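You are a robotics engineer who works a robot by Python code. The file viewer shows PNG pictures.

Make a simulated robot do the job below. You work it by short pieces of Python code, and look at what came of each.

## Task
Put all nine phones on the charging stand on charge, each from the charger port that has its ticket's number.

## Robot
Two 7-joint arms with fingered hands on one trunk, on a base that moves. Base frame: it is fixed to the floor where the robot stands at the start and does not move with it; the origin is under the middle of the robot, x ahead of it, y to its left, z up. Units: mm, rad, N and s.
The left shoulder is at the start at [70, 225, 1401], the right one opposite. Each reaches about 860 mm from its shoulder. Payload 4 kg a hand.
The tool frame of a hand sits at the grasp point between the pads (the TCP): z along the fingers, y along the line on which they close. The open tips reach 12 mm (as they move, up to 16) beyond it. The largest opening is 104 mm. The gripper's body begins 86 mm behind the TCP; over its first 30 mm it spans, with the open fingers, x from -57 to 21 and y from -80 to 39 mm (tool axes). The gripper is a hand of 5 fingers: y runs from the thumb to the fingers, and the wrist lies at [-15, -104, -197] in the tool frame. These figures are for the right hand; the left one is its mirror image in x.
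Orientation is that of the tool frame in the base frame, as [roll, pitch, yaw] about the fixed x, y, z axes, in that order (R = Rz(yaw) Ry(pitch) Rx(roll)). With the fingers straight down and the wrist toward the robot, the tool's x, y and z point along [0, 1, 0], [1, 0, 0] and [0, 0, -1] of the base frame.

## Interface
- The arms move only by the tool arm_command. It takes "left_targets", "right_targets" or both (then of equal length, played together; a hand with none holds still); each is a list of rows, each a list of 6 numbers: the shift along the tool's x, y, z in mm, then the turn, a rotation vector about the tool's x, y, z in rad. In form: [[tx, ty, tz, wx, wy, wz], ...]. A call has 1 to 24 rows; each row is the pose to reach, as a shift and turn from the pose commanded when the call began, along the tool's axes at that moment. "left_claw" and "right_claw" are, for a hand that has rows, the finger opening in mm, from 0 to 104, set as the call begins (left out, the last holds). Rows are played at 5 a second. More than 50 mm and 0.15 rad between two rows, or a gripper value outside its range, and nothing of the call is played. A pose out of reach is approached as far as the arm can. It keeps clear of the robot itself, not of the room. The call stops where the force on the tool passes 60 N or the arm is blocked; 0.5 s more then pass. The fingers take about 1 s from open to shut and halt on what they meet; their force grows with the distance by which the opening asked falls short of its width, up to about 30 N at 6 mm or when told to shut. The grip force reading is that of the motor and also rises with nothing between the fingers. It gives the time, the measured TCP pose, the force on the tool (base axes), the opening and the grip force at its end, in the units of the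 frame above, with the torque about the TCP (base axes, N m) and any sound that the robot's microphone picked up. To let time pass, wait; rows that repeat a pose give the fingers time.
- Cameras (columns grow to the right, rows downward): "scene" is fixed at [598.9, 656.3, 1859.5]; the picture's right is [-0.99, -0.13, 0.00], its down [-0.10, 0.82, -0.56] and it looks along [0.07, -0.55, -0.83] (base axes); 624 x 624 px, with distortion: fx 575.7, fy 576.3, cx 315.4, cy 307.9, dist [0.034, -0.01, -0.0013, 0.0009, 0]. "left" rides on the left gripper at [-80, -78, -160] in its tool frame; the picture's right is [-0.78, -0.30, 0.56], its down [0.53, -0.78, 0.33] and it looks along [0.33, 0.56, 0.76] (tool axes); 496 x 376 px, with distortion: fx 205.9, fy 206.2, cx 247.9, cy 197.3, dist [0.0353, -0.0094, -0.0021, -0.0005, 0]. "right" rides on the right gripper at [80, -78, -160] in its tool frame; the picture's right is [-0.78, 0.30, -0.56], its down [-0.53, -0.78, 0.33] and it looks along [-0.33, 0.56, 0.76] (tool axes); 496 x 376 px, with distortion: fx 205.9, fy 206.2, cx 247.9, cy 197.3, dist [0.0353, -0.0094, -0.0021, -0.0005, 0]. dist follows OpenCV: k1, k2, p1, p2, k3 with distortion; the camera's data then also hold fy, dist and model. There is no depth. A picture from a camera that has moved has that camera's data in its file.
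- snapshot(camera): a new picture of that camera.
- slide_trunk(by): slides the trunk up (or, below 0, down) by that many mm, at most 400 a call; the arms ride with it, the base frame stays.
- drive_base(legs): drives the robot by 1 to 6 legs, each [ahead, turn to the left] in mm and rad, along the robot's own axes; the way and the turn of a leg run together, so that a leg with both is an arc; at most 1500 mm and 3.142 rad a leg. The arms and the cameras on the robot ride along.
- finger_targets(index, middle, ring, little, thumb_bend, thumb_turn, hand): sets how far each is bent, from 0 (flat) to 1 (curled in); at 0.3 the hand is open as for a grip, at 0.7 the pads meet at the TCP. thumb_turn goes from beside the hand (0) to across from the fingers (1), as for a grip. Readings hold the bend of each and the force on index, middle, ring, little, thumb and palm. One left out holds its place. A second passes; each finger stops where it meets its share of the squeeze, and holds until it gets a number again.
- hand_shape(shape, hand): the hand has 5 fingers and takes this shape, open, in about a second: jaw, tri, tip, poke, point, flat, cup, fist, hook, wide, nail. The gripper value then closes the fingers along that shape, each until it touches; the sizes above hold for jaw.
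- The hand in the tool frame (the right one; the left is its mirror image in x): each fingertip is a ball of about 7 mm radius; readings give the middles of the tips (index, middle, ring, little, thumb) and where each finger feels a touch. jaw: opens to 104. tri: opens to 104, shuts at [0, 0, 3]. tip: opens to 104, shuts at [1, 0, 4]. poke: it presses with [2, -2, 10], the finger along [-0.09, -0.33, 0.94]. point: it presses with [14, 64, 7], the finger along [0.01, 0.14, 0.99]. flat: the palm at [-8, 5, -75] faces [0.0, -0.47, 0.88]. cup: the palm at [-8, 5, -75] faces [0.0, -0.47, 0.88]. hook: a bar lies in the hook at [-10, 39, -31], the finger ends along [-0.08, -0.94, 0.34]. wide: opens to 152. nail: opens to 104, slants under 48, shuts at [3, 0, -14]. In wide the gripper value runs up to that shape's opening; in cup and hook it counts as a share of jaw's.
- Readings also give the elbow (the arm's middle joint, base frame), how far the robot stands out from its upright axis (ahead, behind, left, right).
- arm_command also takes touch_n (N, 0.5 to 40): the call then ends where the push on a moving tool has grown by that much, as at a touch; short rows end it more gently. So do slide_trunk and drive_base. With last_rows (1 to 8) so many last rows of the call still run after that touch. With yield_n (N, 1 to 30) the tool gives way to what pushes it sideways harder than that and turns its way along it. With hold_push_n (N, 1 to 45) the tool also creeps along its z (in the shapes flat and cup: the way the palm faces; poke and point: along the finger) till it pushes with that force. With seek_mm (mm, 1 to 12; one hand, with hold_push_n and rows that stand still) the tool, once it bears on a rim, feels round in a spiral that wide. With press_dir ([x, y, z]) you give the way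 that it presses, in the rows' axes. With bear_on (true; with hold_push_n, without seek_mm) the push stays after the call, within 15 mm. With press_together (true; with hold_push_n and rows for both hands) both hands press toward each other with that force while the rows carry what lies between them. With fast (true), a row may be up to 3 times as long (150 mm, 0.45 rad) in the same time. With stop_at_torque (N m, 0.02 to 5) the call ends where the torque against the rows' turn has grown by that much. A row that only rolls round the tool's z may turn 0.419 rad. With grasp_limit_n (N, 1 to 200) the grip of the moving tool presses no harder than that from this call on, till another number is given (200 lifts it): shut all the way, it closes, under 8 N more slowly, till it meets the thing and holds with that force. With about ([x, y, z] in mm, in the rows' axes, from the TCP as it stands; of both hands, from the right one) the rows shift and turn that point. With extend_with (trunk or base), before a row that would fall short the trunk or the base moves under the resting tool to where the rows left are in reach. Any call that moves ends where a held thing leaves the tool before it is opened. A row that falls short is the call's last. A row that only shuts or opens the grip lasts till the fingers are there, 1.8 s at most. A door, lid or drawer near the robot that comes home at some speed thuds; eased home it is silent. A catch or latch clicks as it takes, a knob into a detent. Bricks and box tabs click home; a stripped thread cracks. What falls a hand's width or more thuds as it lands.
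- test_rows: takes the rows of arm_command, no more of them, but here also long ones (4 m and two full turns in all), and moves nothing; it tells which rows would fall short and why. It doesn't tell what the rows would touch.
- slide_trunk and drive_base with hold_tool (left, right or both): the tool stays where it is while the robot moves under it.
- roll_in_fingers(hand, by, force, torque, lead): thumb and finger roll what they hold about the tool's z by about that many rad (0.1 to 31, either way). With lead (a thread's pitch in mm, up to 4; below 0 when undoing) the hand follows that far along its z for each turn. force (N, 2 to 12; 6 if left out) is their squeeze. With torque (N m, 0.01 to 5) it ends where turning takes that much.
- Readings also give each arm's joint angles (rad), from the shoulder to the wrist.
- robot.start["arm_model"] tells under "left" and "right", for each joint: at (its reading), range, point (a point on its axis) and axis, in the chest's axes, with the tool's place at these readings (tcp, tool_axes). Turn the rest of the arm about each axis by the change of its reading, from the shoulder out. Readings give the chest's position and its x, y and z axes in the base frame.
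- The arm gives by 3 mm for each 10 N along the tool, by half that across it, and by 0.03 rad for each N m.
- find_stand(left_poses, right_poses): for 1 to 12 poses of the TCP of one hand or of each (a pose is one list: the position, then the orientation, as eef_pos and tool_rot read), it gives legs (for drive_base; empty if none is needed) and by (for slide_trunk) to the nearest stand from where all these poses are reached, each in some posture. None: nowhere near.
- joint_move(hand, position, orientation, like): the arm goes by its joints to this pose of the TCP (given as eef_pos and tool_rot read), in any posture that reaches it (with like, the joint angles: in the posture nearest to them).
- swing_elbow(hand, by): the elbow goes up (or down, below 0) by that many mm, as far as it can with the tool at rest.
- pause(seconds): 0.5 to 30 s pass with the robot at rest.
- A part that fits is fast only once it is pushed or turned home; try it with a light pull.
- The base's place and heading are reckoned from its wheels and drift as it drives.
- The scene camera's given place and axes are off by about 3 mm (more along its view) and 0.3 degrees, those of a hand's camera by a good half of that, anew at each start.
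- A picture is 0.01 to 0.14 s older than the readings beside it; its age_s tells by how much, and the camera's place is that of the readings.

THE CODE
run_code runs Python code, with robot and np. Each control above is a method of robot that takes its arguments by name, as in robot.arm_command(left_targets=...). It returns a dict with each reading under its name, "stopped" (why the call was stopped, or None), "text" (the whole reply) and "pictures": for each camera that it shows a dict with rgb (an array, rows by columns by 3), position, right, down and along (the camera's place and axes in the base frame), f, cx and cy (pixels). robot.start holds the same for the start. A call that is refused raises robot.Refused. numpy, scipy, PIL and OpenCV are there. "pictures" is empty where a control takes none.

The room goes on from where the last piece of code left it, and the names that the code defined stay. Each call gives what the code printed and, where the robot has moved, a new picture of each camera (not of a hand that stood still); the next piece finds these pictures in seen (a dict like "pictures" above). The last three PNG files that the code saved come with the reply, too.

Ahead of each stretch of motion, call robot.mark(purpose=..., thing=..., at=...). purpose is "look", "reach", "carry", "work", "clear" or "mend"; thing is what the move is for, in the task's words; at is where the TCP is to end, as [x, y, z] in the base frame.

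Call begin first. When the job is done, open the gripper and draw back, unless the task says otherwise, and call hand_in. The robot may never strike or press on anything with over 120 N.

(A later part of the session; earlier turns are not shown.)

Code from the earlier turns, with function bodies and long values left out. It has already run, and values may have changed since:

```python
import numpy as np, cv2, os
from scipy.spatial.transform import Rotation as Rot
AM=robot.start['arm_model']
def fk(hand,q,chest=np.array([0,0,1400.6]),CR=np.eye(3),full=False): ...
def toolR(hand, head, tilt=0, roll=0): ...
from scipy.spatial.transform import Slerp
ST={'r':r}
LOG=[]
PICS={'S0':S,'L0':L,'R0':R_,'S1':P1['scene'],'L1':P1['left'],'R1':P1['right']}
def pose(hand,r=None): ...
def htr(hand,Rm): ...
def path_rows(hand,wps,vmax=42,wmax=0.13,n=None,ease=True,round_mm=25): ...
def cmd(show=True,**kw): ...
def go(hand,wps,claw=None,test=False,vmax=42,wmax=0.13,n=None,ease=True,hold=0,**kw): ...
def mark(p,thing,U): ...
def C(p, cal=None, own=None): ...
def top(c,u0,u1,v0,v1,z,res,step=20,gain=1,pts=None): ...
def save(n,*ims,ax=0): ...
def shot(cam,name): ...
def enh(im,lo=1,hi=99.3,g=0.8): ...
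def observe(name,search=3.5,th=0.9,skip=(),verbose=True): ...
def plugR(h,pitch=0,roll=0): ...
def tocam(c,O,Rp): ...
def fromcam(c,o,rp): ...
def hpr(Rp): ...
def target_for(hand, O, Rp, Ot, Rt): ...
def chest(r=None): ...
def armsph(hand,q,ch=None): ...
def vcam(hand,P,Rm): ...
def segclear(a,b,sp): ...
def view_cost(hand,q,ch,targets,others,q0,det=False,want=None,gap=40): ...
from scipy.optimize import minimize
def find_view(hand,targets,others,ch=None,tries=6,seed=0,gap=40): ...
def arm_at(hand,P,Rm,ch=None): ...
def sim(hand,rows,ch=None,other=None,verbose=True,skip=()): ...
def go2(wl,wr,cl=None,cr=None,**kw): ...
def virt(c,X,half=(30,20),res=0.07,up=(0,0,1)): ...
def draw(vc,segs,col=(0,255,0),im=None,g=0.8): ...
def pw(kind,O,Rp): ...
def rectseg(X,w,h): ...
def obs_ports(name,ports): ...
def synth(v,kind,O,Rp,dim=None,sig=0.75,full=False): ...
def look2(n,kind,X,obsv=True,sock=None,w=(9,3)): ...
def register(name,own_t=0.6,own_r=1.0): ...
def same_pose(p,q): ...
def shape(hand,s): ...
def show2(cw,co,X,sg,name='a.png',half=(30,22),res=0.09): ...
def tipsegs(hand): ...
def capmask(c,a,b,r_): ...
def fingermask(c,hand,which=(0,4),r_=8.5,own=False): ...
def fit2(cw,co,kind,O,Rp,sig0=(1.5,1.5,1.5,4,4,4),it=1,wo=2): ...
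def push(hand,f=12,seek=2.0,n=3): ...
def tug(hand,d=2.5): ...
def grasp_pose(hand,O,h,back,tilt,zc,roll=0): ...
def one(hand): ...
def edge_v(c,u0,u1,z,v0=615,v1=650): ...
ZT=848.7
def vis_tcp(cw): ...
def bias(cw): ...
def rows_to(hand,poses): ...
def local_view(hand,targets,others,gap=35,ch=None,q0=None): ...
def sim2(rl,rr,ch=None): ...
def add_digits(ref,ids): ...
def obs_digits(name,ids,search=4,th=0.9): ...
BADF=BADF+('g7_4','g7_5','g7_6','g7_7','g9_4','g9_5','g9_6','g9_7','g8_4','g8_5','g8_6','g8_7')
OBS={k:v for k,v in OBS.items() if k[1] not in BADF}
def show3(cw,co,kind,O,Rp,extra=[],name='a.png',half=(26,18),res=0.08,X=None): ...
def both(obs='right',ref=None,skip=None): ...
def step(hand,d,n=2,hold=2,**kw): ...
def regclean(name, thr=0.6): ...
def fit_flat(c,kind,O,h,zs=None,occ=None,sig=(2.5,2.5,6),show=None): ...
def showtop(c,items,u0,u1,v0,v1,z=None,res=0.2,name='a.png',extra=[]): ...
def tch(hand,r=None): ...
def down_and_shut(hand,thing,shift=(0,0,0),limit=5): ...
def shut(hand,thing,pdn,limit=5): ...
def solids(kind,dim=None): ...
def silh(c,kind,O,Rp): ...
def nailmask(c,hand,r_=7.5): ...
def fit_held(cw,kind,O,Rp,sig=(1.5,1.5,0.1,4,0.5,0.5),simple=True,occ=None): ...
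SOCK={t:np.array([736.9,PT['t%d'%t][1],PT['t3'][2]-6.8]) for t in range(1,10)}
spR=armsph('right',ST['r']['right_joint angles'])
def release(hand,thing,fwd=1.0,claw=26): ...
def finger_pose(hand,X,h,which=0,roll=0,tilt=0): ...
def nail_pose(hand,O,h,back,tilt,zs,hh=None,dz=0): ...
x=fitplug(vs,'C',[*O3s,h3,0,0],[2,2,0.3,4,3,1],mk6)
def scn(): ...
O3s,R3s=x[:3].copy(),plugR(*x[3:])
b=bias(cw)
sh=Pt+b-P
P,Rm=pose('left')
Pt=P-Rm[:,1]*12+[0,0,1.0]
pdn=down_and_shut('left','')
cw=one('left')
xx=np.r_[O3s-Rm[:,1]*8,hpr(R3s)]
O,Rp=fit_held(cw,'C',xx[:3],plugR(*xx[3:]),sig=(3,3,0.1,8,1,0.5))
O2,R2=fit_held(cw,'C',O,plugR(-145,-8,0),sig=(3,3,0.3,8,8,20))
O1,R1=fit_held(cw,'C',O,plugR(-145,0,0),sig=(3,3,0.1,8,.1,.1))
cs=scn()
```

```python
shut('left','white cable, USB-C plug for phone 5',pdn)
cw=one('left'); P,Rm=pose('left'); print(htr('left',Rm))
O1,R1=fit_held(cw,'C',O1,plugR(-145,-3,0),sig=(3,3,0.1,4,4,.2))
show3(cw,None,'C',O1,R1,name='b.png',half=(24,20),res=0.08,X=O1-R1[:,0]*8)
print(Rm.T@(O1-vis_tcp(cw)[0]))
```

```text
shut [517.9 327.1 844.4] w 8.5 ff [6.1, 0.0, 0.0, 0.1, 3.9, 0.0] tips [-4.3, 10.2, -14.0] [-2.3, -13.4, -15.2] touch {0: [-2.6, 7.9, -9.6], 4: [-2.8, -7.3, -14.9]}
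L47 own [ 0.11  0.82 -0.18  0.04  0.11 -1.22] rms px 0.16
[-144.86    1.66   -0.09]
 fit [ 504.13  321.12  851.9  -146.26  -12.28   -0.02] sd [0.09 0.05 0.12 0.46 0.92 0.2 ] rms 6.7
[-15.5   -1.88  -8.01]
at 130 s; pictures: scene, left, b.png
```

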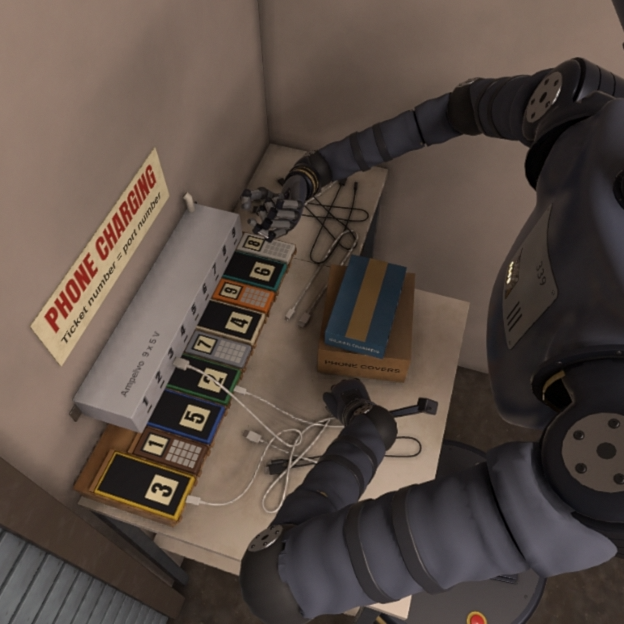

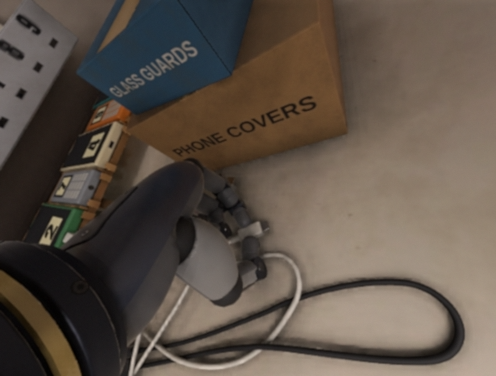

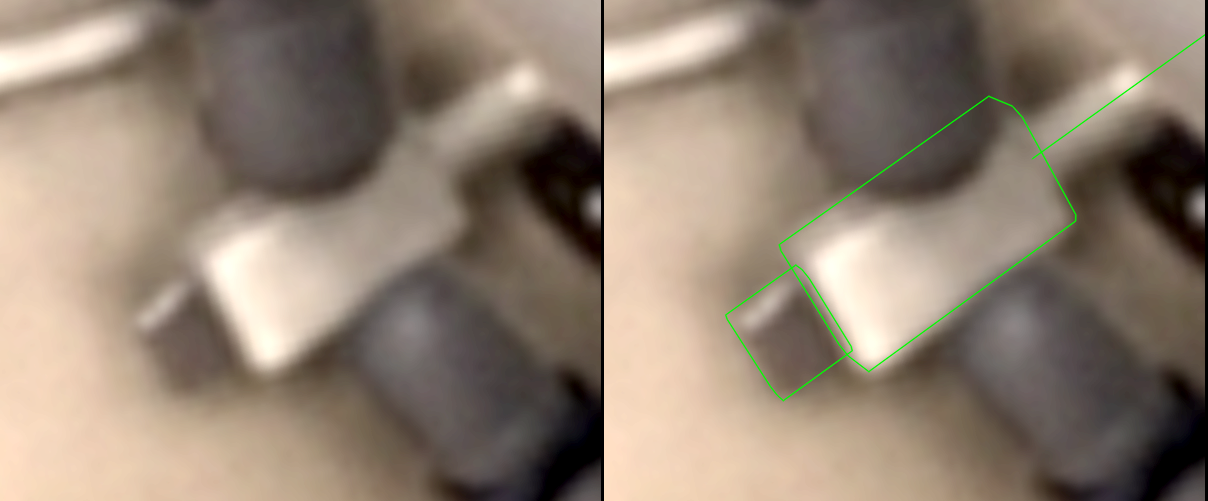

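```python
for i,r in enumerate(LOG):
    if 'left_touch' in r and r['left_touch'][0] is not None and r['left_touch'][4] is not None:
        P,Rm=pose('left',r); print(i,r['time'],P.round(1),htr('left',Rm).round(0),'w',r['left_width'],'ff',r['left_finger forces'][0],r['left_finger forces'][4],'T',r['left_touch'][0],r['left_touch'][4],'tips',r['left_fingertips'][0],r['left_fingertips'][4])
```

```text
2 15.7 [639.2 559.4 848.9] [23. -0.  0.] w 19.2 ff 2.7 1.9 T [-2.2, 26.7, -9.6] [1.5, -10.8, -8.3] tips [-3.0, 15.5, -15.0] [-2.6, -16.8, -16.3]
4 19.2 [639.  559.9 849.5] [23.  0.  0.] w 5.5 ff 8.4 5.0 T [-0.3, 4.5, -7.4] [0.9, -7.8, -7.2] tips [-4.1, 8.7, -13.0] [-1.6, -14.1, -15.4]
5 20.4 [639.6 561.6 878.9] [23.  0.  0.] w 5.3 ff 5.0 4.9 T [-0.4, 4.4, -7.1] [0.6, -8.0, -7.1] tips [-4.1, 8.7, -13.0] [-1.7, -12.6, -15.6]
6 25.0 [711.7 576.3 903.3] [ 0. -0.  0.] w 4.0 ff 11.4 11.3 T [0.8, 3.3, -7.3] [1.8, -8.8, -7.1] tips [-4.1, 8.7, -13.0] [-2.9, -13.3, -14.2]
7 26.1 [711.4 576.2 903.2] [ 0. -0.  0.] w 4.0 ff 11.4 11.4 T [1.2, 3.3, -7.2] [2.0, -9.1, -7.6] tips [-4.1, 8.7, -13.0] [-2.9, -13.3, -14.2]
8 27.9 [720.  579.1 903.2] [ 1. -1. -1.] w 4.0 ff 11.5 11.4 T [0.8, 2.6, -7.2] [1.1, -7.6, -6.8] tips [-3.9, 8.6, -12.0] [-2.9, -13.3, -14.2]
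9 31.5 [729.2 579.3 904.4] [ 1. -0. -1.] w 4.2 ff 13.0 12.5 T [-1.2, 3.8, -8.3] [0.0, -9.9, -7.3] tips [-4.1, 8.3, -13.2] [-1.9, -12.6, -14.2]
13 39.6 [718.6 572.  898.3] [ 11.  32. -10.] w 6.9 ff 6.6 6.3 T [-1.8, 5.2, 3.8] [0.0, -7.3, 2.9] tips [-0.3, 10.1, 3.8] [0.3, -11.9, 2.9]
14 41.8 [710.2 575.6 908.8] [2. 0. 1.] w 6.0 ff 19.0 19.0 T [-0.8, 6.0, 4.3] [-0.3, -6.1, 2.9] tips [-0.3, 10.1, 3.8] [-0.6, -10.6, 2.0]
15 43.0 [714.8 574.7 911.4] [7. 1. 4.] w 6.0 ff 18.8 18.8 T [-1.1, 5.7, 3.8] [-1.1, -6.0, 2.7] tips [-0.3, 10.1, 3.8] [-1.2, -10.8, 2.5]
16 47.2 [722.  574.  910.1] [ 8. -0.  4.] w 5.3 ff 18.7 18.2 T [-1.0, 5.9, 4.2] [-1.4, -5.7, 3.1] tips [-0.3, 10.1, 3.8] [-1.2, -10.8, 2.5]
17 48.3 [721.2 574.7 909.6] [ 7. -0.  4.] w 5.3 ff 18.5 18.5 T [-0.8, 5.8, 4.0] [-2.0, -6.2, 3.1] tips [-1.0, 9.1, 4.6] [-1.1, -10.5, 2.3]
18 49.4 [719.3 574.4 910.7] [ 7. -0.  4.] w 5.6 ff 18.6 19.2 T [-0.9, 5.3, 3.3] [-1.4, -6.5, 3.0] tips [-1.0, 9.1, 4.6] [-1.8, -10.8, 1.8]
22 56.2 [669.6 624.3 862.7] [12. 20.  0.] w 10.1 ff 9.3 8.8 T [-1.2, 5.2, 6.3] [-0.4, -11.5, 4.5] tips [-1.3, 10.4, 4.0] [-0.7, -14.8, 3.1]
23 59.5 [ 789.4  391.4 1006.3] [-0. 20.  0.] w 7.4 ff 5.0 5.1 T [2.3, 2.1, 8.5] [5.7, -11.4, 8.3] tips [-2.8, 3.1, 2.1] [1.0, -10.5, 0.5]
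28 73.3 [807.5 393.7 906.3] [-15.  14.   0.] w 26.3 ff 1.2 2.3 T [2.4, 16.3, -7.3] [2.4, -18.9, -7.1] tips [-1.7, 20.2, -14.1] [-1.3, -20.5, -13.9]
29 75.2 [806.3 394.1 906.7] [-15.  14.   0.] w 15.0 ff 3.3 3.7 T [-0.8, 12.4, -12.1] [-0.3, -9.5, -14.0] tips [-2.3, 15.1, -13.4] [-2.8, -11.9, -15.9]
30 76.2 [806.  394.1 906.8] [-15.  14.   0.] w 13.8 ff 15.1 15.6 T [-1.5, 10.2, -10.0] [-2.8, -7.2, -10.9] tips [-4.9, 14.8, -14.2] [-2.9, -12.1, -15.9]
31 77.4 [794.4 395.6 929.7] [-15.  14.   0.] w 12.7 ff 6.1 6.4 T [-1.2, 9.1, -12.5] [-1.2, -7.6, -13.2] tips [-3.0, 13.3, -12.7] [-3.7, -12.2, -15.2]
32 78.4 [794.5 395.2 929.5] [-15.  14.   0.] w 12.8 ff 6.2 6.3 T [-1.3, 9.1, -11.1] [-1.4, -6.1, -12.4] tips [-3.0, 13.3, -12.7] [-3.7, -12.2, -15.2]
33 80.3 [795.3 389.9 983.6] [-0. 15.  1.] w 13.7 ff 6.0 6.0 T [-0.9, 8.8, -12.3] [-1.8, -7.0, -13.1] tips [-3.3, 14.1, -14.0] [-3.5, -13.7, -16.7]
34 82.7 [805.2 389.1 983.7] [-0. 15.  0.] w 13.8 ff 9.0 9.2 T [-0.8, 8.9, -10.5] [-0.8, -7.3, -12.3] tips [-3.3, 14.1, -14.0] [-2.6, -12.4, -16.3]
35 83.9 [806.4 389.6 983.2] [-0. 14.  0.] w 13.1 ff 12.7 12.0 T [0.3, 9.4, -11.0] [-1.0, -6.2, -10.6] tips [-3.3, 14.1, -14.0] [-2.6, -12.4, -16.3]
36 84.8 [807.  389.5 982.7] [-0. 14.  0.] w 13.0 ff 13.3 12.3 T [0.0, 9.3, -11.2] [-0.9, -6.7, -11.2] tips [-3.3, 14.1, -14.0] [-2.6, -12.4, -16.3]
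37 85.7 [808.1 389.3 983.3] [-0. 14.  0.] w 13.0 ff 13.3 12.7 T [0.6, 10.0, -10.3] [-0.8, -7.0, -10.9] tips [-3.3, 14.1, -14.0] [-2.6, -12.4, -16.3]
38 86.6 [809.2 389.7 983.1] [-0. 14.  0.] w 12.7 ff 14.6 12.4 T [-3.3, 10.3, -12.1] [0.3, -6.4, -13.5] tips [-3.3, 14.1, -14.0] [-1.3, -12.1, -16.2]
39 87.5 [810.5 389.8 984.3] [-0. 14.  0.] w 12.7 ff 15.5 12.8 T [-1.9, 9.9, -12.0] [-0.9, -5.6, -12.4] tips [-3.3, 14.1, -14.0] [-0.7, -11.3, -16.4]
40 88.4 [815.7 389.4 983.4] [-0. 14.  0.] w 12.8 ff 15.4 12.1 T [-2.7, 10.3, -11.9] [-0.6, -5.6, -13.8] tips [-3.3, 14.1, -14.0] [-0.7, -11.3, -16.4]
41 89.8 [811.4 389.5 982.6] [-0. 14.  0.] w 13.1 ff 5.7 6.1 T [-2.0, 8.6, -13.2] [-4.0, -6.9, -15.3] tips [-3.3, 14.1, -14.0] [-3.6, -12.6, -15.3]
42 91.1 [810.8 388.1 983.2] [-0. 14.  0.] w 13.1 ff 11.9 12.7 T [-1.6, 9.2, -10.6] [-4.0, -7.0, -12.3] tips [-3.3, 14.1, -14.0] [-4.2, -13.6, -14.7]
49 102.1 [648.3 370.7 842.4] [-8.  0.  0.] w 7.9 ff 7.1 4.0 T [-4.0, 7.8, -10.2] [-2.1, -7.2, -12.6] tips [-2.9, 10.2, -14.3] [-3.0, -12.8, -15.5]
50 103.7 [672.3 370.4 886.5] [-4. -0.  0.] w 5.7 ff 15.5 15.5 T [-0.3, 4.4, -9.2] [0.5, -7.8, -8.8] tips [-3.0, 8.4, -13.2] [-3.0, -12.8, -15.5]
51 105.1 [711.3 373.1 897.7] [-1. -3.  1.] w 5.7 ff 15.5 15.5 T [0.0, 4.5, -9.0] [-0.1, -7.8, -8.5] tips [-3.0, 8.4, -13.2] [-3.0, -12.8, -15.5]
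52 105.8 [713.7 372.5 899. ] [-2. -2.  1.] w 5.7 ff 15.3 15.1 T [0.3, 4.6, -8.8] [0.2, -8.2, -8.5] tips [-3.0, 8.4, -13.2] [-3.0, -12.8, -15.5]
53 111.7 [729.7 373.9 900.9] [-3.  6.  1.] w 5.2 ff 17.4 16.6 T [-1.0, 5.7, -7.8] [3.7, -7.8, -9.5] tips [-3.0, 8.4, -13.2] [-0.5, -11.9, -14.6]
54 112.9 [727.1 373.6 900.7] [-3.  6.  1.] w 4.0 ff 16.6 16.9 T [-0.6, 4.9, -8.6] [0.8, -6.9, -8.3] tips [-4.0, 8.9, -13.1] [-2.1, -11.6, -15.2]
64 130.5 [517.9 327.1 844.4] [-145.    2.   -0.] w 8.5 ff 6.1 3.9 T [-2.6, 7.9, -9.6] [-2.8, -7.3, -14.9] tips [-4.3, 10.2, -14.0] [-2.3, -13.4, -15.2]
at 130 s; pictures: none, as the robot has not moved
```

```python
P,Rm=pose('left'); b=bias(cw)
Oh=O1+b; Rh=plugR(-145.5,-10,0)
Ot=SOCK[5]+[-22,0,0]; Pt,Rt=target_for('left',Oh,Rh,Ot,plugR(0)); print(Pt,htr('left',Rt))
wps=[(P+[0,0,26],Rm),(P+[25,25,55],toolR('left',-115,4)),(np.array([610,405,915.]),toolR('left',-50,8)),(Pt+[-25,-3,4],Rt),(Pt,Rt)]
r1=path_rows('left',[(P+[0,0,24],Rm)],n=3,ease=False)
rows=path_rows('left',wps,vmax=42,wmax=0.14); print(len(rows)); sim('left',rows,other=spR)
```

```text
[701.32 448.52 895.48] [ 0.61 11.66 -0.2 ]
21
left 21 rows; q [ 0.64  0.1  -1.29  1.3   0.14 -1.89  2.59] {'table': (21.5, 0), 'stand': (24.4, 20), 'blue': (36.0, 0), 'brown': (25.1, 0), 'ikerr': (-0.0, 20)}
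at 130 s; pictures: none, as the robot has not moved
```

```python
def lift_rows(hand,wps,vmax=42,wmax=0.14,up=(8,16,26),nmax=24):
    # a straight lift (8 mm a row), then the path
    P,Rm=pose(hand); pre=[[float(a) for a in Rm.T@np.array([0,0,z])]+[0.,0.,0.] for z in up]
    Ps=[P+[0,0,up[-1]]]+[np.array(w[0],float) for w in wps]; Rs=[Rm]+[w[1] for w in wps]
    cost=[0]
    for i in range(1,len(Ps)): cost.append(cost[-1]+max(np.linalg.norm(Ps[i]-Ps[i-1])/vmax,Rot.from_matrix(Rs[i]@Rs[i-1].T).magnitude()/wmax,1e-4))
    cost=np.array(cost); T=cost[-1]; sl=Slerp(cost,Rot.from_matrix(np.array(Rs))); Ps=np.array(Ps)
    n=int(np.ceil(T+1.3)); wv=np.ones(n); wv[0]=0.6; wv[-1]=0.35
    if n>2: wv[-2]=0.8
    s=np.minimum(np.cumsum(wv)/wv.sum()*T,T); rows=[]
    for si in s:
        Q=np.array([np.interp(si,cost,Ps[:,k]) for k in range(3)]); R_=sl(si).as_matrix()
        rows.append([float(a) for a in Rm.T@(Q-P)]+[float(a) for a in Rot.from_matrix(Rm.T@R_).as_rotvec()])
    return pre+rows
rows=lift_rows('left',wps[1:],wmax=0.145); print(len(rows)); sim('left',rows,other=spR)
mark('carry','white cable, USB-C plug to phone 5',Pt)
r=cmd(left_targets=rows,grasp_limit_n=18); print(tch('left'))
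cw,co=both('right')
P,Rm=pose('left'); b=bias(cw); print('bias',b)
Og=Ot-b*0
O,Rp=fit_held(cw,'C',Ot,plugR(0),sig=(2,2,0.5,4,4,1))
show3(cw,co,'C',O,Rp,extra=rectseg(SOCK[5],9,3),name='a.png',half=(30,20),res=0.1)
```

```text
23
left 23 rows; q [ 0.64  0.1  -1.29  1.3   0.14 -1.89  2.59] {'table': (8.6, 0), 'stand': (24.4, 22), 'blue': (35.9, 2), 'brown': (25.2, 1), 'ikerr': (-0.2, 2)}
t 135.5 stopped None
  left P [701.7 449.7 893. ] h/t/r [ 0.7 11.2  0. ] F [ 0.2 -0.2 -0.2] w 6.4 g 18.0 tips [-4.1, 8.6, -14.9] [-1.8, -11.6, -14.7] ff [16.4, 0.0, 0.1, 0.0, 15.1, 0.0] elb [ 469.  589. 1141.] q [ 0.64  0.1  -1.28  1.29  0.14 -1.89  2.58]
  >> left joints allow a turn about the tool's z of: [6.283, -0.873]
{0: [-3.6, 5.0, -14.1], 4: [-3.0, -6.3, -14.2]}
L48 own [-0.39  0.74  0.27 -2.34 -0.27 -1.18] rms px 0.27
bias [ 1.36 -0.19  0.22]
 fit [714.25 446.36 907.02  -9.29   8.05   5.85] sd [0.1  0.22 0.47 0.32 0.61 0.98] rms 5.0
at 136 s; pictures: scene, left, a.png
```

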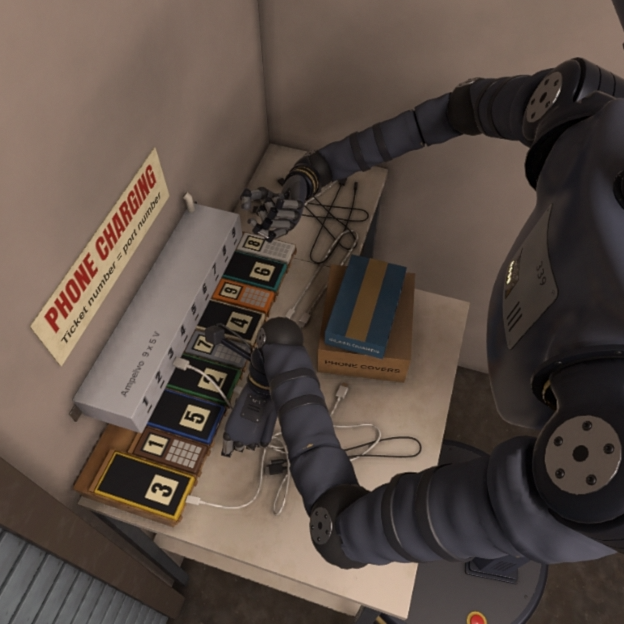

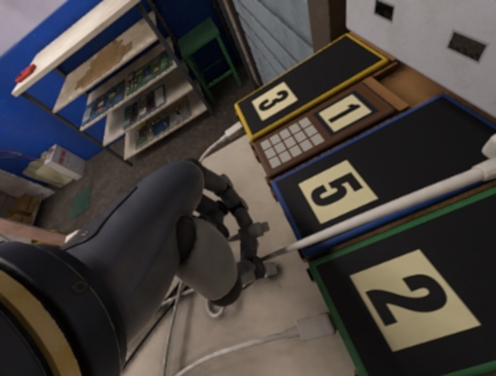

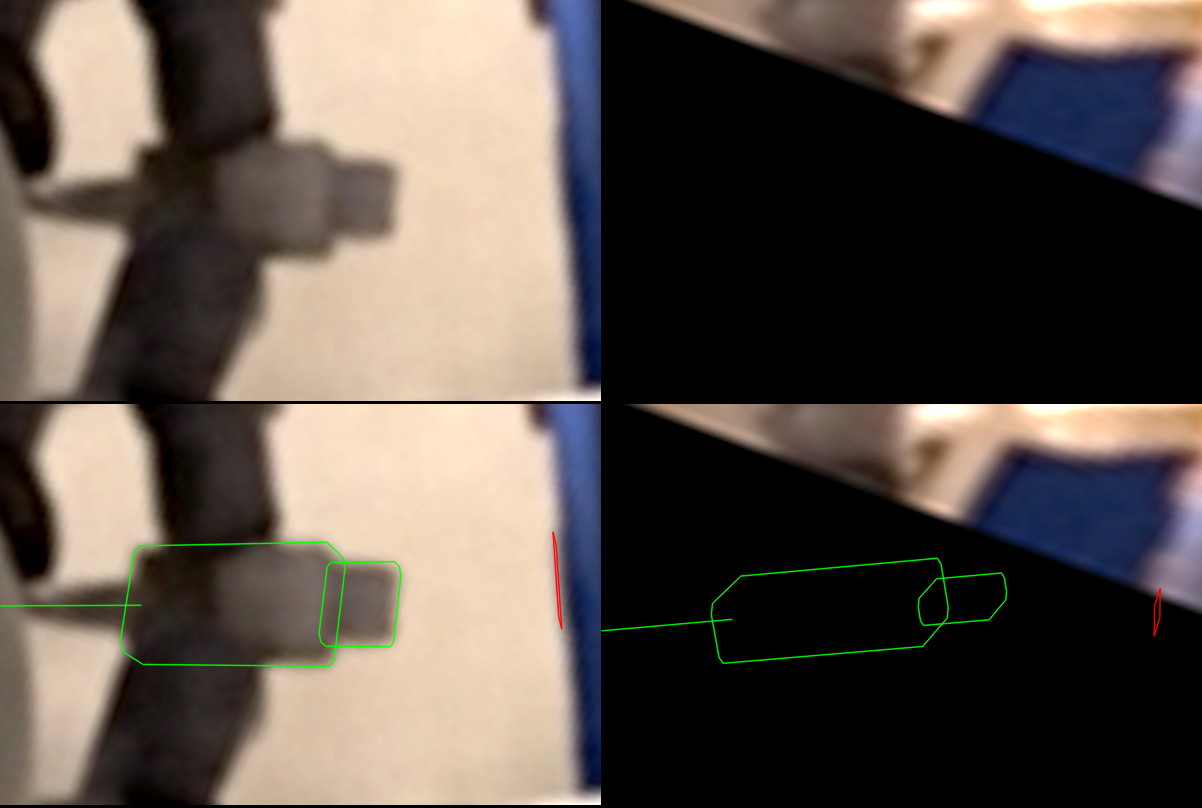

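```python
print(co['position'],co['along'],co['down'])
save('a.png',cv2.resize(co['rgb'],None,fx=2,fy=2,interpolation=cv2.INTER_CUBIC))
for sg in [(2,2,2,10,10,10)]:
    for st in ([0,0,0],[-8,8,0],[5,-10,0]):
        O_,R_=fit_held(cw,'C',O,plugR(*st),sig=sg); Pv,Rv=vis_tcp(cw); print(Rv.T@(O_-Pv),Rv.T@(O_-R_[:,0]*13-Pv))
```

```text
[763.1   10.27 994.78] [-0.    0.83  0.56] [ 0.45 -0.49  0.74]
 fit [714.49 445.75 908.32  -9.85   9.33   7.19] sd [0.18 0.41 0.87 0.41 0.84 1.36] rms 5.0
[-16.82  -4.31 -12.53] [ -4.04  -1.95 -12.9 ]
 fit [714.61 445.45 908.96 -10.21   9.98   7.55] sd [0.18 0.41 0.86 0.4  0.82 1.3 ] rms 4.9
[-17.07  -4.61 -13.14] [ -4.3   -2.18 -13.36]
 fit [713.36 449.41 900.44  -1.48  -8.95   4.31] sd [0.16 0.26 0.54 0.81 1.7  2.88] rms 5.4
[-14.24  -0.65  -5.  ] [-2.04 -0.15 -9.47]
at 136 s; pictures: a.png
```

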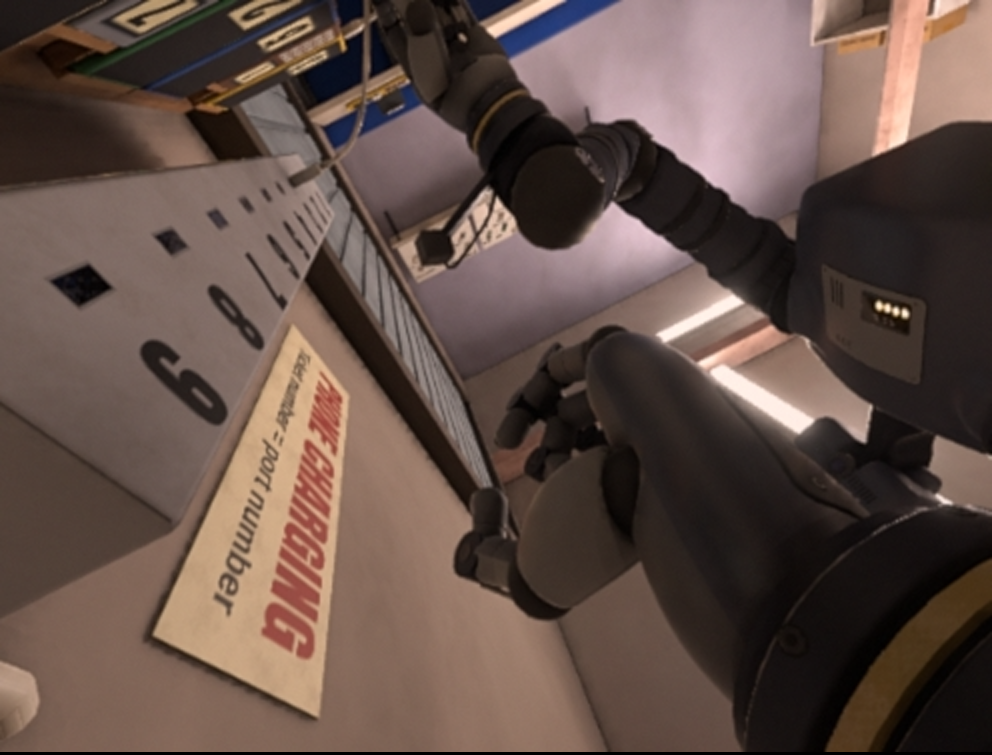

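```python
qL=np.array(ST['r']['left_joint angles']); spL=armsph('left',qL)
P,Rm=pose('left'); _,_,spL2=arm_at('left',P+[24,0,4],toolR('left',0,3))
X5=SOCK[5]+[-14,0,0]
Pv_,Rv_=local_view('right',[X5,X5+[8,0,0]],[spL,spL2],gap=35)
rows=path_rows('right',[(Pv_,Rv_)]); sim('right',rows,other=spL)
```

```text
19.7 [ 0.21  0.84 -0.84  1.29 -0.09  1.14 -0.95] P [ 738.  185. 1023.] cam [682.  37. 908.] elb [ 425. -118. 1178.] {'env': ('brown', np.float64(28.949783680983472)), 'v': [(411, 0, 84, [177.0, 100.0], 107, 8), (412, 0, 83, [174.0, 103.0], 109, -2)]}
right 5 rows; q [ 0.25  0.86 -0.91  1.29 -0.03  1.14 -0.99] {'table': (29.7, 4), 'table2': (34.1, 4), 'stand': (7.9, 2), 'blue': (29.3, 4), 'brown': (28.9, 4), 'ikerr': (-0.2, 0)}
at 136 s; pictures: none, as the robot has not moved
```

```python
out=find_view('right',[X5,X5+[8,0,0]],[spL,spL2],tries=10,gap=30)
for k in list(PICS.keys()):
    p=PICS[k]
    if p['cam']=='right':
        c=C(p); print(k,c['position'].round(0),p['tcp'][0].round(0),htr('right',p['tcp'][1]).round(0))
```

```text
19.6 [ 0.31  0.85 -0.97  1.32 -0.14  0.9  -0.84] P [757. 202. 981.] cam [684.  38. 905.] elb [ 443. -117. 1186.] {'env': ('table', np.float64(28.633944170341124)), 'v': [(410, 0, 84, [221.0, 130.0], 115, 8), (411, 0, 83, [218.0, 133.0], 112, -2)]}
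19.8 [ 0.15  0.82 -0.77  1.32  0.07  1.03 -1.07] P [ 769.  167. 1030.] cam [685.  40. 908.] elb [ 412. -115. 1170.] {'env': ('brown', np.float64(26.944983813814908)), 'v': [(409, 0, 84, [206.0, 49.0], 121, 8), (409, 0, 83, [203.0, 53.0], 113, -2)]}
27.5 [ 0.24  0.91 -1.24  2.22 -0.25  0.14 -0.54] P [ 536.  379. 1088.] cam [ 465.  206. 1032.] elb [ 423. -132. 1193.] {'env': ('blue', np.float64(29.40906613821314)), 'v': [(373, 19, 43, [40.0, 313.0], 29, -1), (379, 19, 42, [39.0, 318.0], 62, -3)]}
27.9 [ 0.25  1.01 -1.32  2.04  0.68  0.8  -0.87] P [ 589.  312. 1113.] cam [ 455.  199. 1027.] elb [ 420. -151. 1216.] {'env': ('blue', np.float64(32.66890936153479)), 'v': [(385, 18, 42, [38.0, 329.0], 28, -2), (390, 18, 41, [42.0, 332.0], 65, -3)]}
29.9 [ 1.43  0.75 -2.34  1.6   1.09  0.46 -0.7 ] P [789. 272. 999.] cam [ 661.  128. 1029.] elb [ 604.  -73. 1353.] {'env': ('charger', np.float64(24.920369151234013)), 'v': [(347, 20, 78, [197.0, 125.0], 48, 3), (349, 20, 77, [198.0, 130.0], 29, -7)]}
35.1 [ 2.79  1.94  2.19  2.26  1.53  1.07 -1.4 ] P [ 602.  134. 1062.] cam [ 408.  153. 1062.] elb [ 336. -197. 1272.] {'env': ('blue', np.float64(49.3424821792355)), 'v': [(457, 19, 43, [41.0, 108.0], 136, -1), (463, 19, 42, [46.0, 111.0], 155, -3)]}
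36.5 [ 2.73  1.87  2.12  2.34  1.16  1.1  -1.42] P [ 553.  172. 1121.] cam [ 364.  149. 1077.] elb [ 337. -204. 1293.] {'env': ('wallR', np.float64(71.51933096229067)), 'v': [(496, 20, 39, [39.0, 181.0], 147, -1), (502, 19, 39, [43.0, 183.0], 175, -2)]}
39.6 [ 0.9   1.11 -1.96  1.52  0.14  1.39  2.05] P [ 528.  149. 1079.] cam [ 606.  -21. 1133.] elb [ 491. -162. 1294.] {'env': ('blue', np.float64(28.900148943720154)), 'v': [(533, 25, 76, [362.0, 149.0], 136, 0), (534, 25, 75, [364.0, 146.0], 158, -7)]}
40.7 [ 0.12  1.4  -1.93  2.33 -2.35 -1.32  0.42] P [ 455.  151. 1179.] cam [ 353.   41. 1054.] elb [ 376. -211. 1328.] {'env': ('wallR', np.float64(64.537529320935)), 'v': [(568, 15, 47, [88.0, 38.0], 229, -4), (573, 14, 47, [86.0, 40.0], 262, -3)]}
43.6 [ 0.06  0.47 -2.21  1.24 -1.09 -1.11  1.46] P [264. 177. 688.] cam [113. 143. 805.] elb [ 355.  -24. 1099.] {'env': ('table', np.float64(72.79051474053428)), 'v': [(689, -8, 26, [453.0, 187.0], 338, -3), (696, -8, 26, [453.0, 189.0], 338, 2)]}
Traceback (most recent call last):
  File "code101", line 5, in <module>
    c=C(p); print(k,c['position'].round(0),p['tcp'][0].round(0),htr('right',p['tcp'][1]).round(0))
                                           ~^^^^^^^
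KeyError: 'tcp'
at 136 s; pictures: none, as the robot has not moved
```

```python
cs=scn(); 
show3(cw,cs,'C',O,Rp,extra=rectseg(SOCK[5],9,3),name='a.png',half=(60,40),res=0.2)
print(cs['position'])
```

```text
[ 464.72  760.6  1858.51]
at 136 s; pictures: a.png
```

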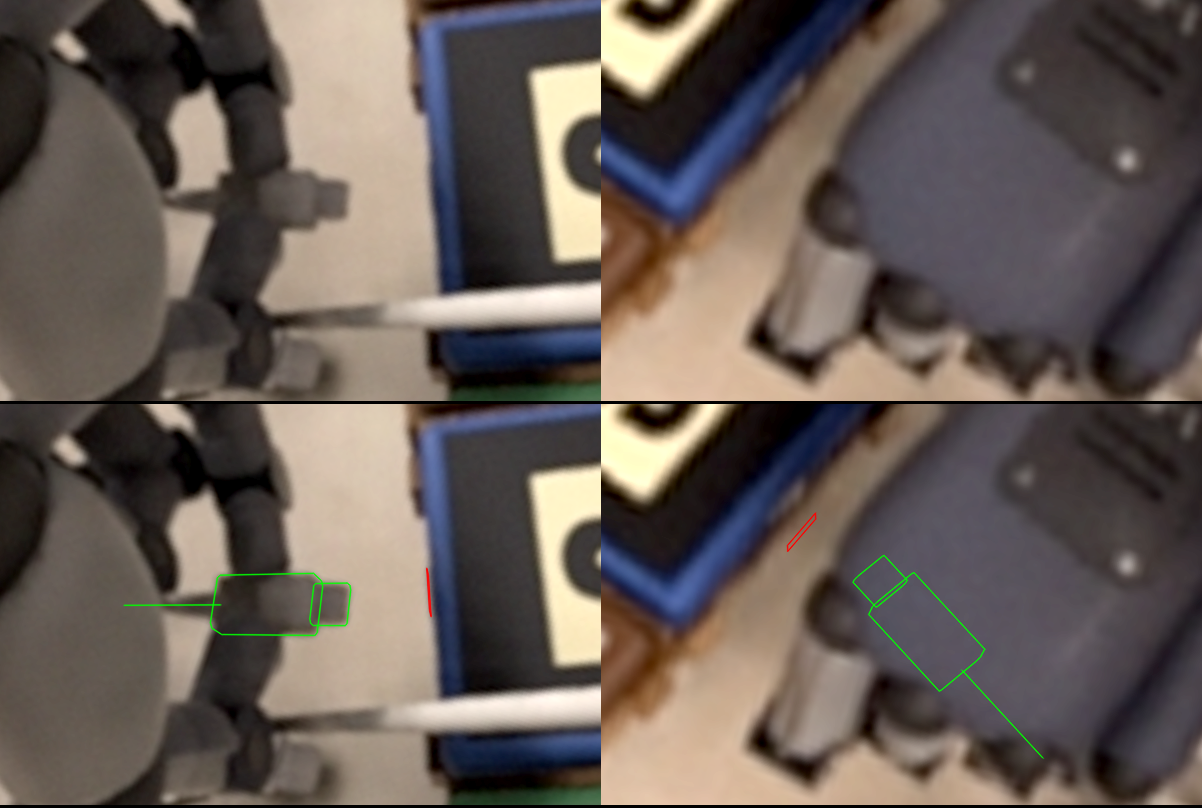

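```python
ch=chest(); qn=np.array(ST['r']['right_joint angles']); rg=np.array(AM['right']['range'])
_,_,spL3=arm_at('left',pose('left')[0]+[24,0,6],toolR('left',8,-2)); _,_,spL4=arm_at('left',pose('left')[0]+[24,0,6],toolR('left',0,20))
def vc2(q,det=False):
    c_=view_cost('right',q,ch,[X5,X5+[8,0,0],X5+[8,0,0],X5+[8,0,0]],[spL,spL2,spL3,spL4],qn,gap=30)
    P,Rm=fk('right',q,ch[0],ch[1])[:2]; c=vcam('right',P,Rm); d=X5-c['position']; el=np.degrees(np.arcsin(-d[2]/np.linalg.norm(d)))
    return c_+max(0,11-el)**2*0.2+1.0*((q-qn)**2).sum()+max(0,715-c['position'][0])**2*0.01
rng=np.random.default_rng(0); res=[]
for i in range(6):
    s=minimize(vc2,qn+(0 if i==0 else rng.normal(0,0.25,7)),method='SLSQP',bounds=rg,options=dict(maxiter=60,eps=2e-3)); res.append((s.fun,s.x))
res.sort(key=lambda t:t[0])
for f_,q in res[:4]:
    c_,info,P,Rm,el=view_cost('right',q,ch,[X5,X5+[8,0,0],X5+[8,0,0],X5+[8,0,0]],[spL,spL2,spL3,spL4],qn,True,gap=30); print('%.1f'%f_,q.round(2),P.round(0),vcam('right',P,Rm)['position'].round(0),info)
```

```text
28.3 [ 0.43  0.72 -0.83  1.27 -0.43  1.25 -0.87] [ 753.  262. 1080.] [772. 101. 972.] {'env': ('charger', np.float64(28.27918346467311)), 'v': [(355, 10, 98, [157.0, 78.0], 45, 14), (354, 10, 96, [151.0, 80.0], 35, -1), (354, 10, 96, [151.0, 80.0], 32, -5), (354, 10, 96, [151.0, 80.0], 48, 2)]}
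28.3 [ 0.36  0.66 -0.67  1.26 -0.44  1.22 -0.79] [ 780.  254. 1093.] [774. 101. 971.] {'env': ('charger', np.float64(27.8874276144574)), 'v': [(355, 10, 98, [166.0, 39.0], 57, 14), (354, 10, 97, [161.0, 42.0], 34, -1), (354, 10, 97, [161.0, 42.0], 30, -5), (354, 10, 97, [161.0, 42.0], 61, 2)]}
28.6 [ 0.46  0.79 -0.94  1.31 -0.45  1.17 -1.  ] [ 742.  255. 1056.] [772.  82. 970.] {'env': ('charger', np.float64(28.47558114520777)), 'v': [(373, 9, 97, [180.0, 113.0], 61, 14), (372, 9, 96, [175.0, 114.0], 50, -1), (372, 9, 96, [175.0, 114.0], 49, -5), (372, 9, 96, [175.0, 114.0], 62, 2)]}
28.8 [ 0.38  0.78 -0.81  1.29 -0.54  1.07 -1.16] [ 767.  232. 1042.] [788.  50. 974.] {'env': ('charger', np.float64(28.359401222762415)), 'v': [(407, 9, 99, [230.0, 124.0], 91, 14), (406, 9, 98, [226.0, 125.0], 79, -1), (406, 9, 98, [226.0, 125.0], 78, -4), (406, 9, 98, [226.0, 125.0], 93, 3)]}
at 136 s; pictures: none, as the robot has not moved
```

```python
Pv_,Rv_=fk('right',res[2][1],ch[0],ch[1])[:2]
rows=path_rows('right',[(Pv_,Rv_)]); q_,w_=sim('right',rows,other=spL)
if min(v[0] for k,v in w_.items() if k!='ikerr')>15:
    mark('look','USB-C plug at phone 5',Pv_); cmd(right_targets=rows)
    cw,co=both('right'); observe(co['name'],skip=BADF,verbose=False); register(co['name']); co=regclean(co['name']); print([f for (k,f) in OBS if k==co['name']])
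    show3(cw,co,'C',O,Rp,extra=rectseg(SOCK[5],9,3),name='a.png',half=(36,24),res=0.12)
```

```text
right 5 rows; q [ 0.5   0.81 -1.02  1.31 -0.39  1.15 -1.04] {'stand': (29.4, 4), 'charger': (28.5, 4), 'ikerr': (-0.3, 4)}
t 137.4 stopped None
  right P [ 743.3  255.1 1056.6] h/t/r [-125.8 -109.9   24.6] F [0.2 1.1 0. ] w 19.8 g 0.1 tips [2.9, 16.8, -14.7] [1.9, -17.6, -14.3] ff [0.1, 0.1, 0.0, 0.0, 0.1, 0.1] elb [ 486.  -99. 1195.] q [ 0.5   0.8  -1.    1.31 -0.4   1.15 -1.03]
  >> right joints allow a turn about the tool's z of: [6.283, -1.92]
L50 own [0.12 0.25 0.27 0.11 0.47 0.72] rms px 0.27
R50 own [ 0.99 -0.05 -1.9  -1.74  0.76 -0.32] rms px 0.55
R50 own [ 0.61 -0.31 -1.08 -1.27  0.32  0.44] rms px 0.20
['g5_0', 'g7_1', 'g4_0', 'g4_3', 'g4_4', 't2', 't7', 't4']
at 137 s; pictures: scene, right, a.png
```

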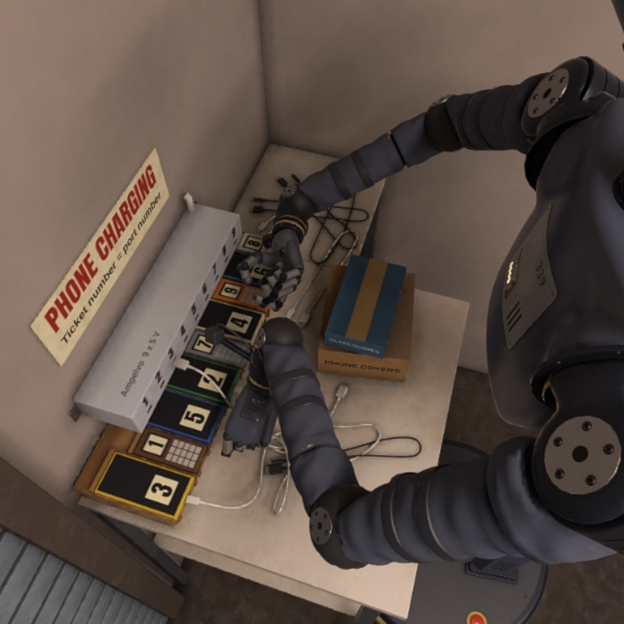

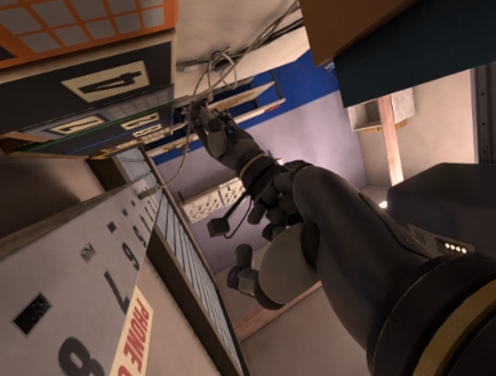

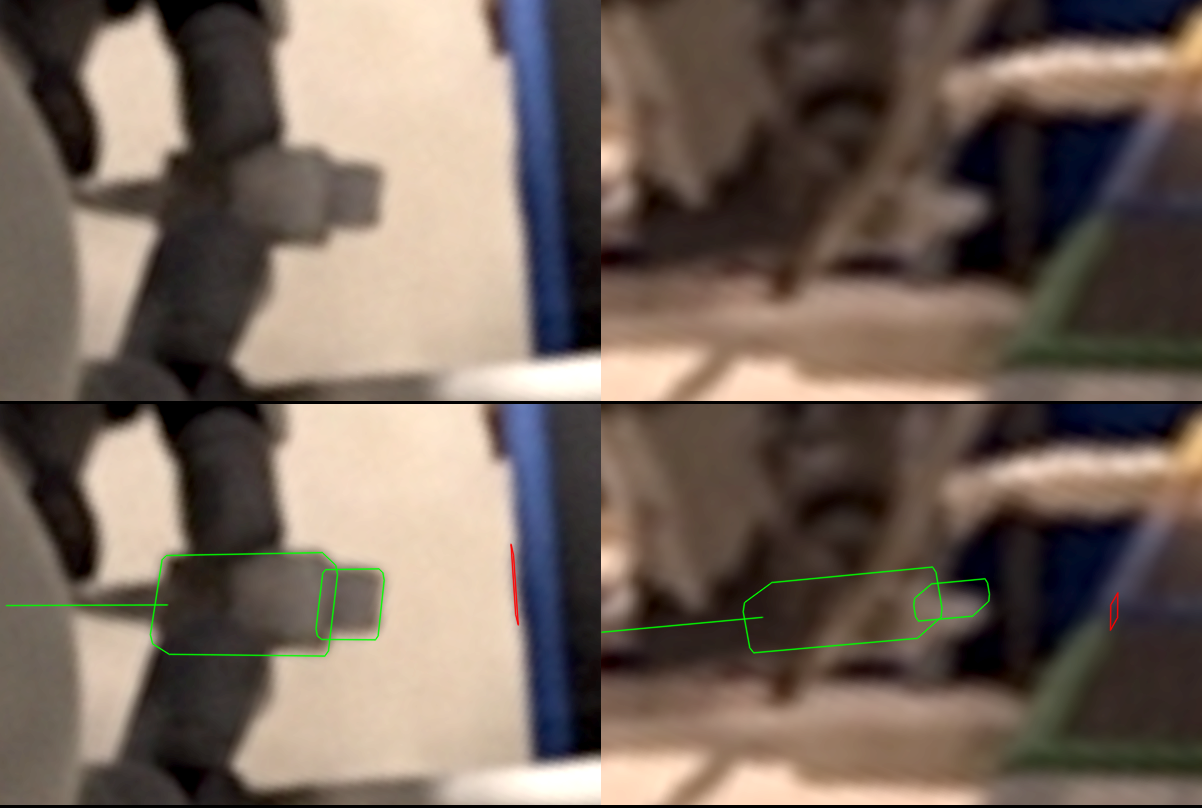

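```python
def avgshot(cam,name,n=6):
    p=shot(cam,name); acc=p['rgb'].astype(float)
    for i in range(n-1): acc+=robot.snapshot(camera=cam)['pictures'][cam]['rgb']
    p['rgb']=np.clip(acc/n+0.5,0,255).astype(np.uint8); return p
for z0 in (904.5,905.3,906):
    d=(O-cw['position']); O0=O+d/d[2]*(z0-O[2])
    O_,R_=fit_held(cw,'C',O0,plugR(-7,4,0),sig=(2,2,0.05,4,3,1))
O0=O+d/d[2]*(905.3-O[2]); O5,R5=fit_held(cw,'C',O0,plugR(-7,4,0),sig=(2,2,0.05,4,0.5,0.5))
p=avgshot('right','Ravg'); p['own']=PICS[co['name']]['own']; ca=C(p)
show3(cw,ca,'C',O5,R5,extra=rectseg(SOCK[5],9,3),name='a.png',half=(24,16),res=0.08)
```

```text
fit [713.92 448.   904.51  -8.25   6.18   3.46] sd [0.05 0.05 0.05 0.3  0.55 1.  ] rms 4.7
 fit [714.07 447.62 905.3   -8.67   6.99   3.82] sd [0.05 0.05 0.05 0.29 0.51 1.01] rms 4.7
 fit [714.2  447.29 906.    -8.96   7.66   4.06] sd [0.05 0.05 0.05 0.28 0.5  1.04] rms 4.7
 fit [714.11 447.63 905.29  -8.23   6.14   1.7 ] sd [0.05 0.05 0.05 0.25 0.42 0.76] rms 4.8
at 137 s; pictures: a.png
```

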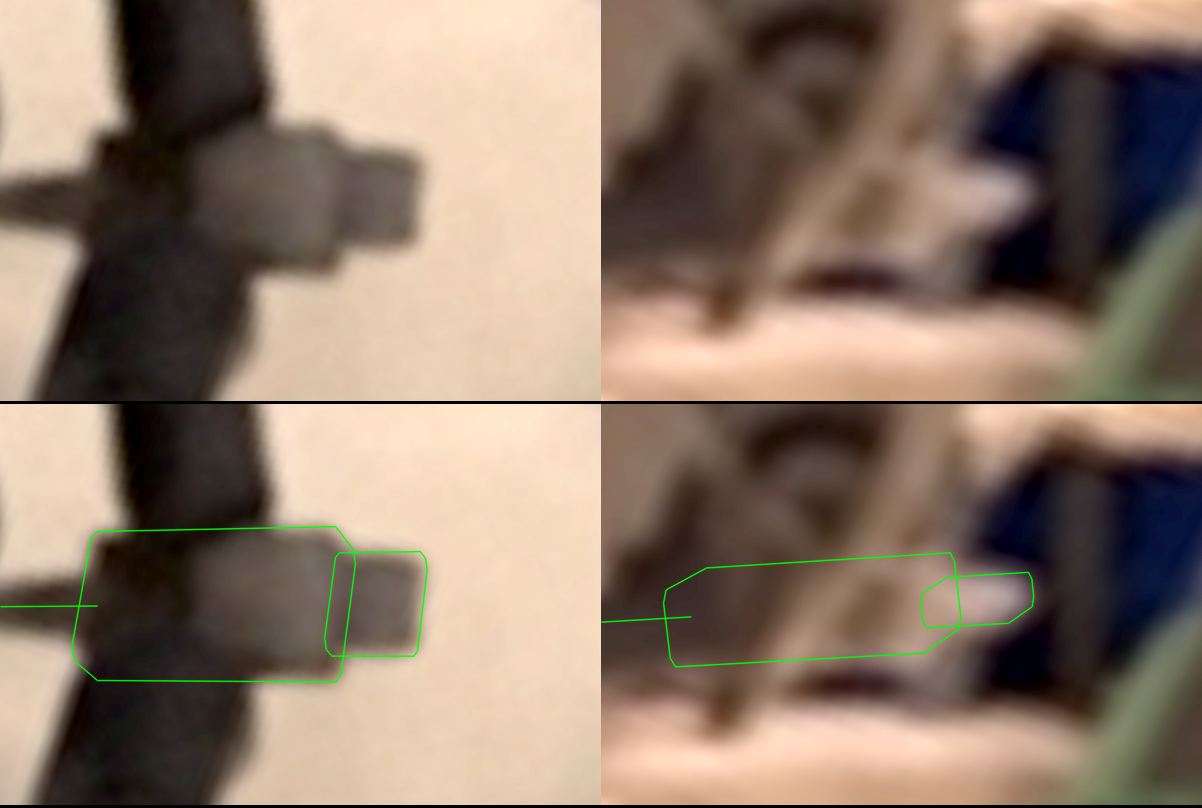

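```python
def aim(hand,cw,O,Rp,Ot,Rt=None):
    # tool pose (in readings) that brings the plug, seen at O,Rp in cw, to Ot,Rt
    Rt=plugR(0) if Rt is None else Rt
    Pv,Rv=vis_tcp(cw); P,Rm=pose(hand); b=P-Pv
    return target_for(hand,O+b,Rp,np.array(Ot)+b,Rt)
R5=plugR(-7.8,5.2,1.0); Ot=SOCK[5]+[-11.5,0,0]
Pt,Rt=aim('left',cw,O5,R5,Ot); print(Pt,htr('left',Rt)); INH=tocam(cw,O5,R5)
spR=armsph('right',np.array(ST['r']['right_joint angles']))
rows=path_rows('left',[(Pt,Rt)],n=4); sim('left',rows,other=spR)
mark('carry','white cable, USB-C plug to phone 5',Pt); cmd(left_targets=rows+[rows[-1]]); print(tch('left'))
cw,co=both('right',ref=co['name'])
Op,Rpp=fromcam(cw,*INH); print(Op,hpr(Rpp))
O,Rp=fit_held(cw,'C',Op,Rpp,sig=(1.5,1.5,0.1,3,0.5,0.5))
show3(cw,co,'C',O,Rp,extra=rectseg(SOCK[5],9,3),name='a.png',half=(24,16),res=0.08)
```

```text
[711.44 447.31 895.57] [ 8.4   6.05 -0.02]
left 4 rows; q [ 0.68  0.   -1.2   1.12  0.21 -1.93  2.58] {'stand': (7.1, 3), 'charger': (28.7, 3), 'ikerr': (-0.2, 3)}
t 138.5 stopped None
  left P [710.1 446.8 894.5] h/t/r [ 8.5  6.  -0.4] F [-0.2 -0.2  0. ] w 6.4 g 18.1 tips [-4.1, 8.6, -14.9] [-1.8, -11.6, -14.7] ff [16.2, 0.1, 0.0, 0.0, 15.1, 0.0] elb [ 485.  565. 1150.] q [ 0.68  0.01 -1.19  1.12  0.21 -1.93  2.57]
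  >> left joints allow a turn about the tool's z of: [6.283, -0.873]
{0: [-3.3, 5.1, -14.3], 4: [-2.9, -7.3, -12.8]}
L51 own [ 0.19 -0.05 -0.37 -0.39 -0.19 -1.05] rms px 0.36
[725.18 446.25 906.48] [ 0.07 -0.03 -0.23]
 fit [725.31 446.38 906.4    0.1    0.17  -0.28] sd [0.06 0.07 0.1  0.24 0.39 0.48] rms 7.6
at 139 s; pictures: scene, left, a.png
```

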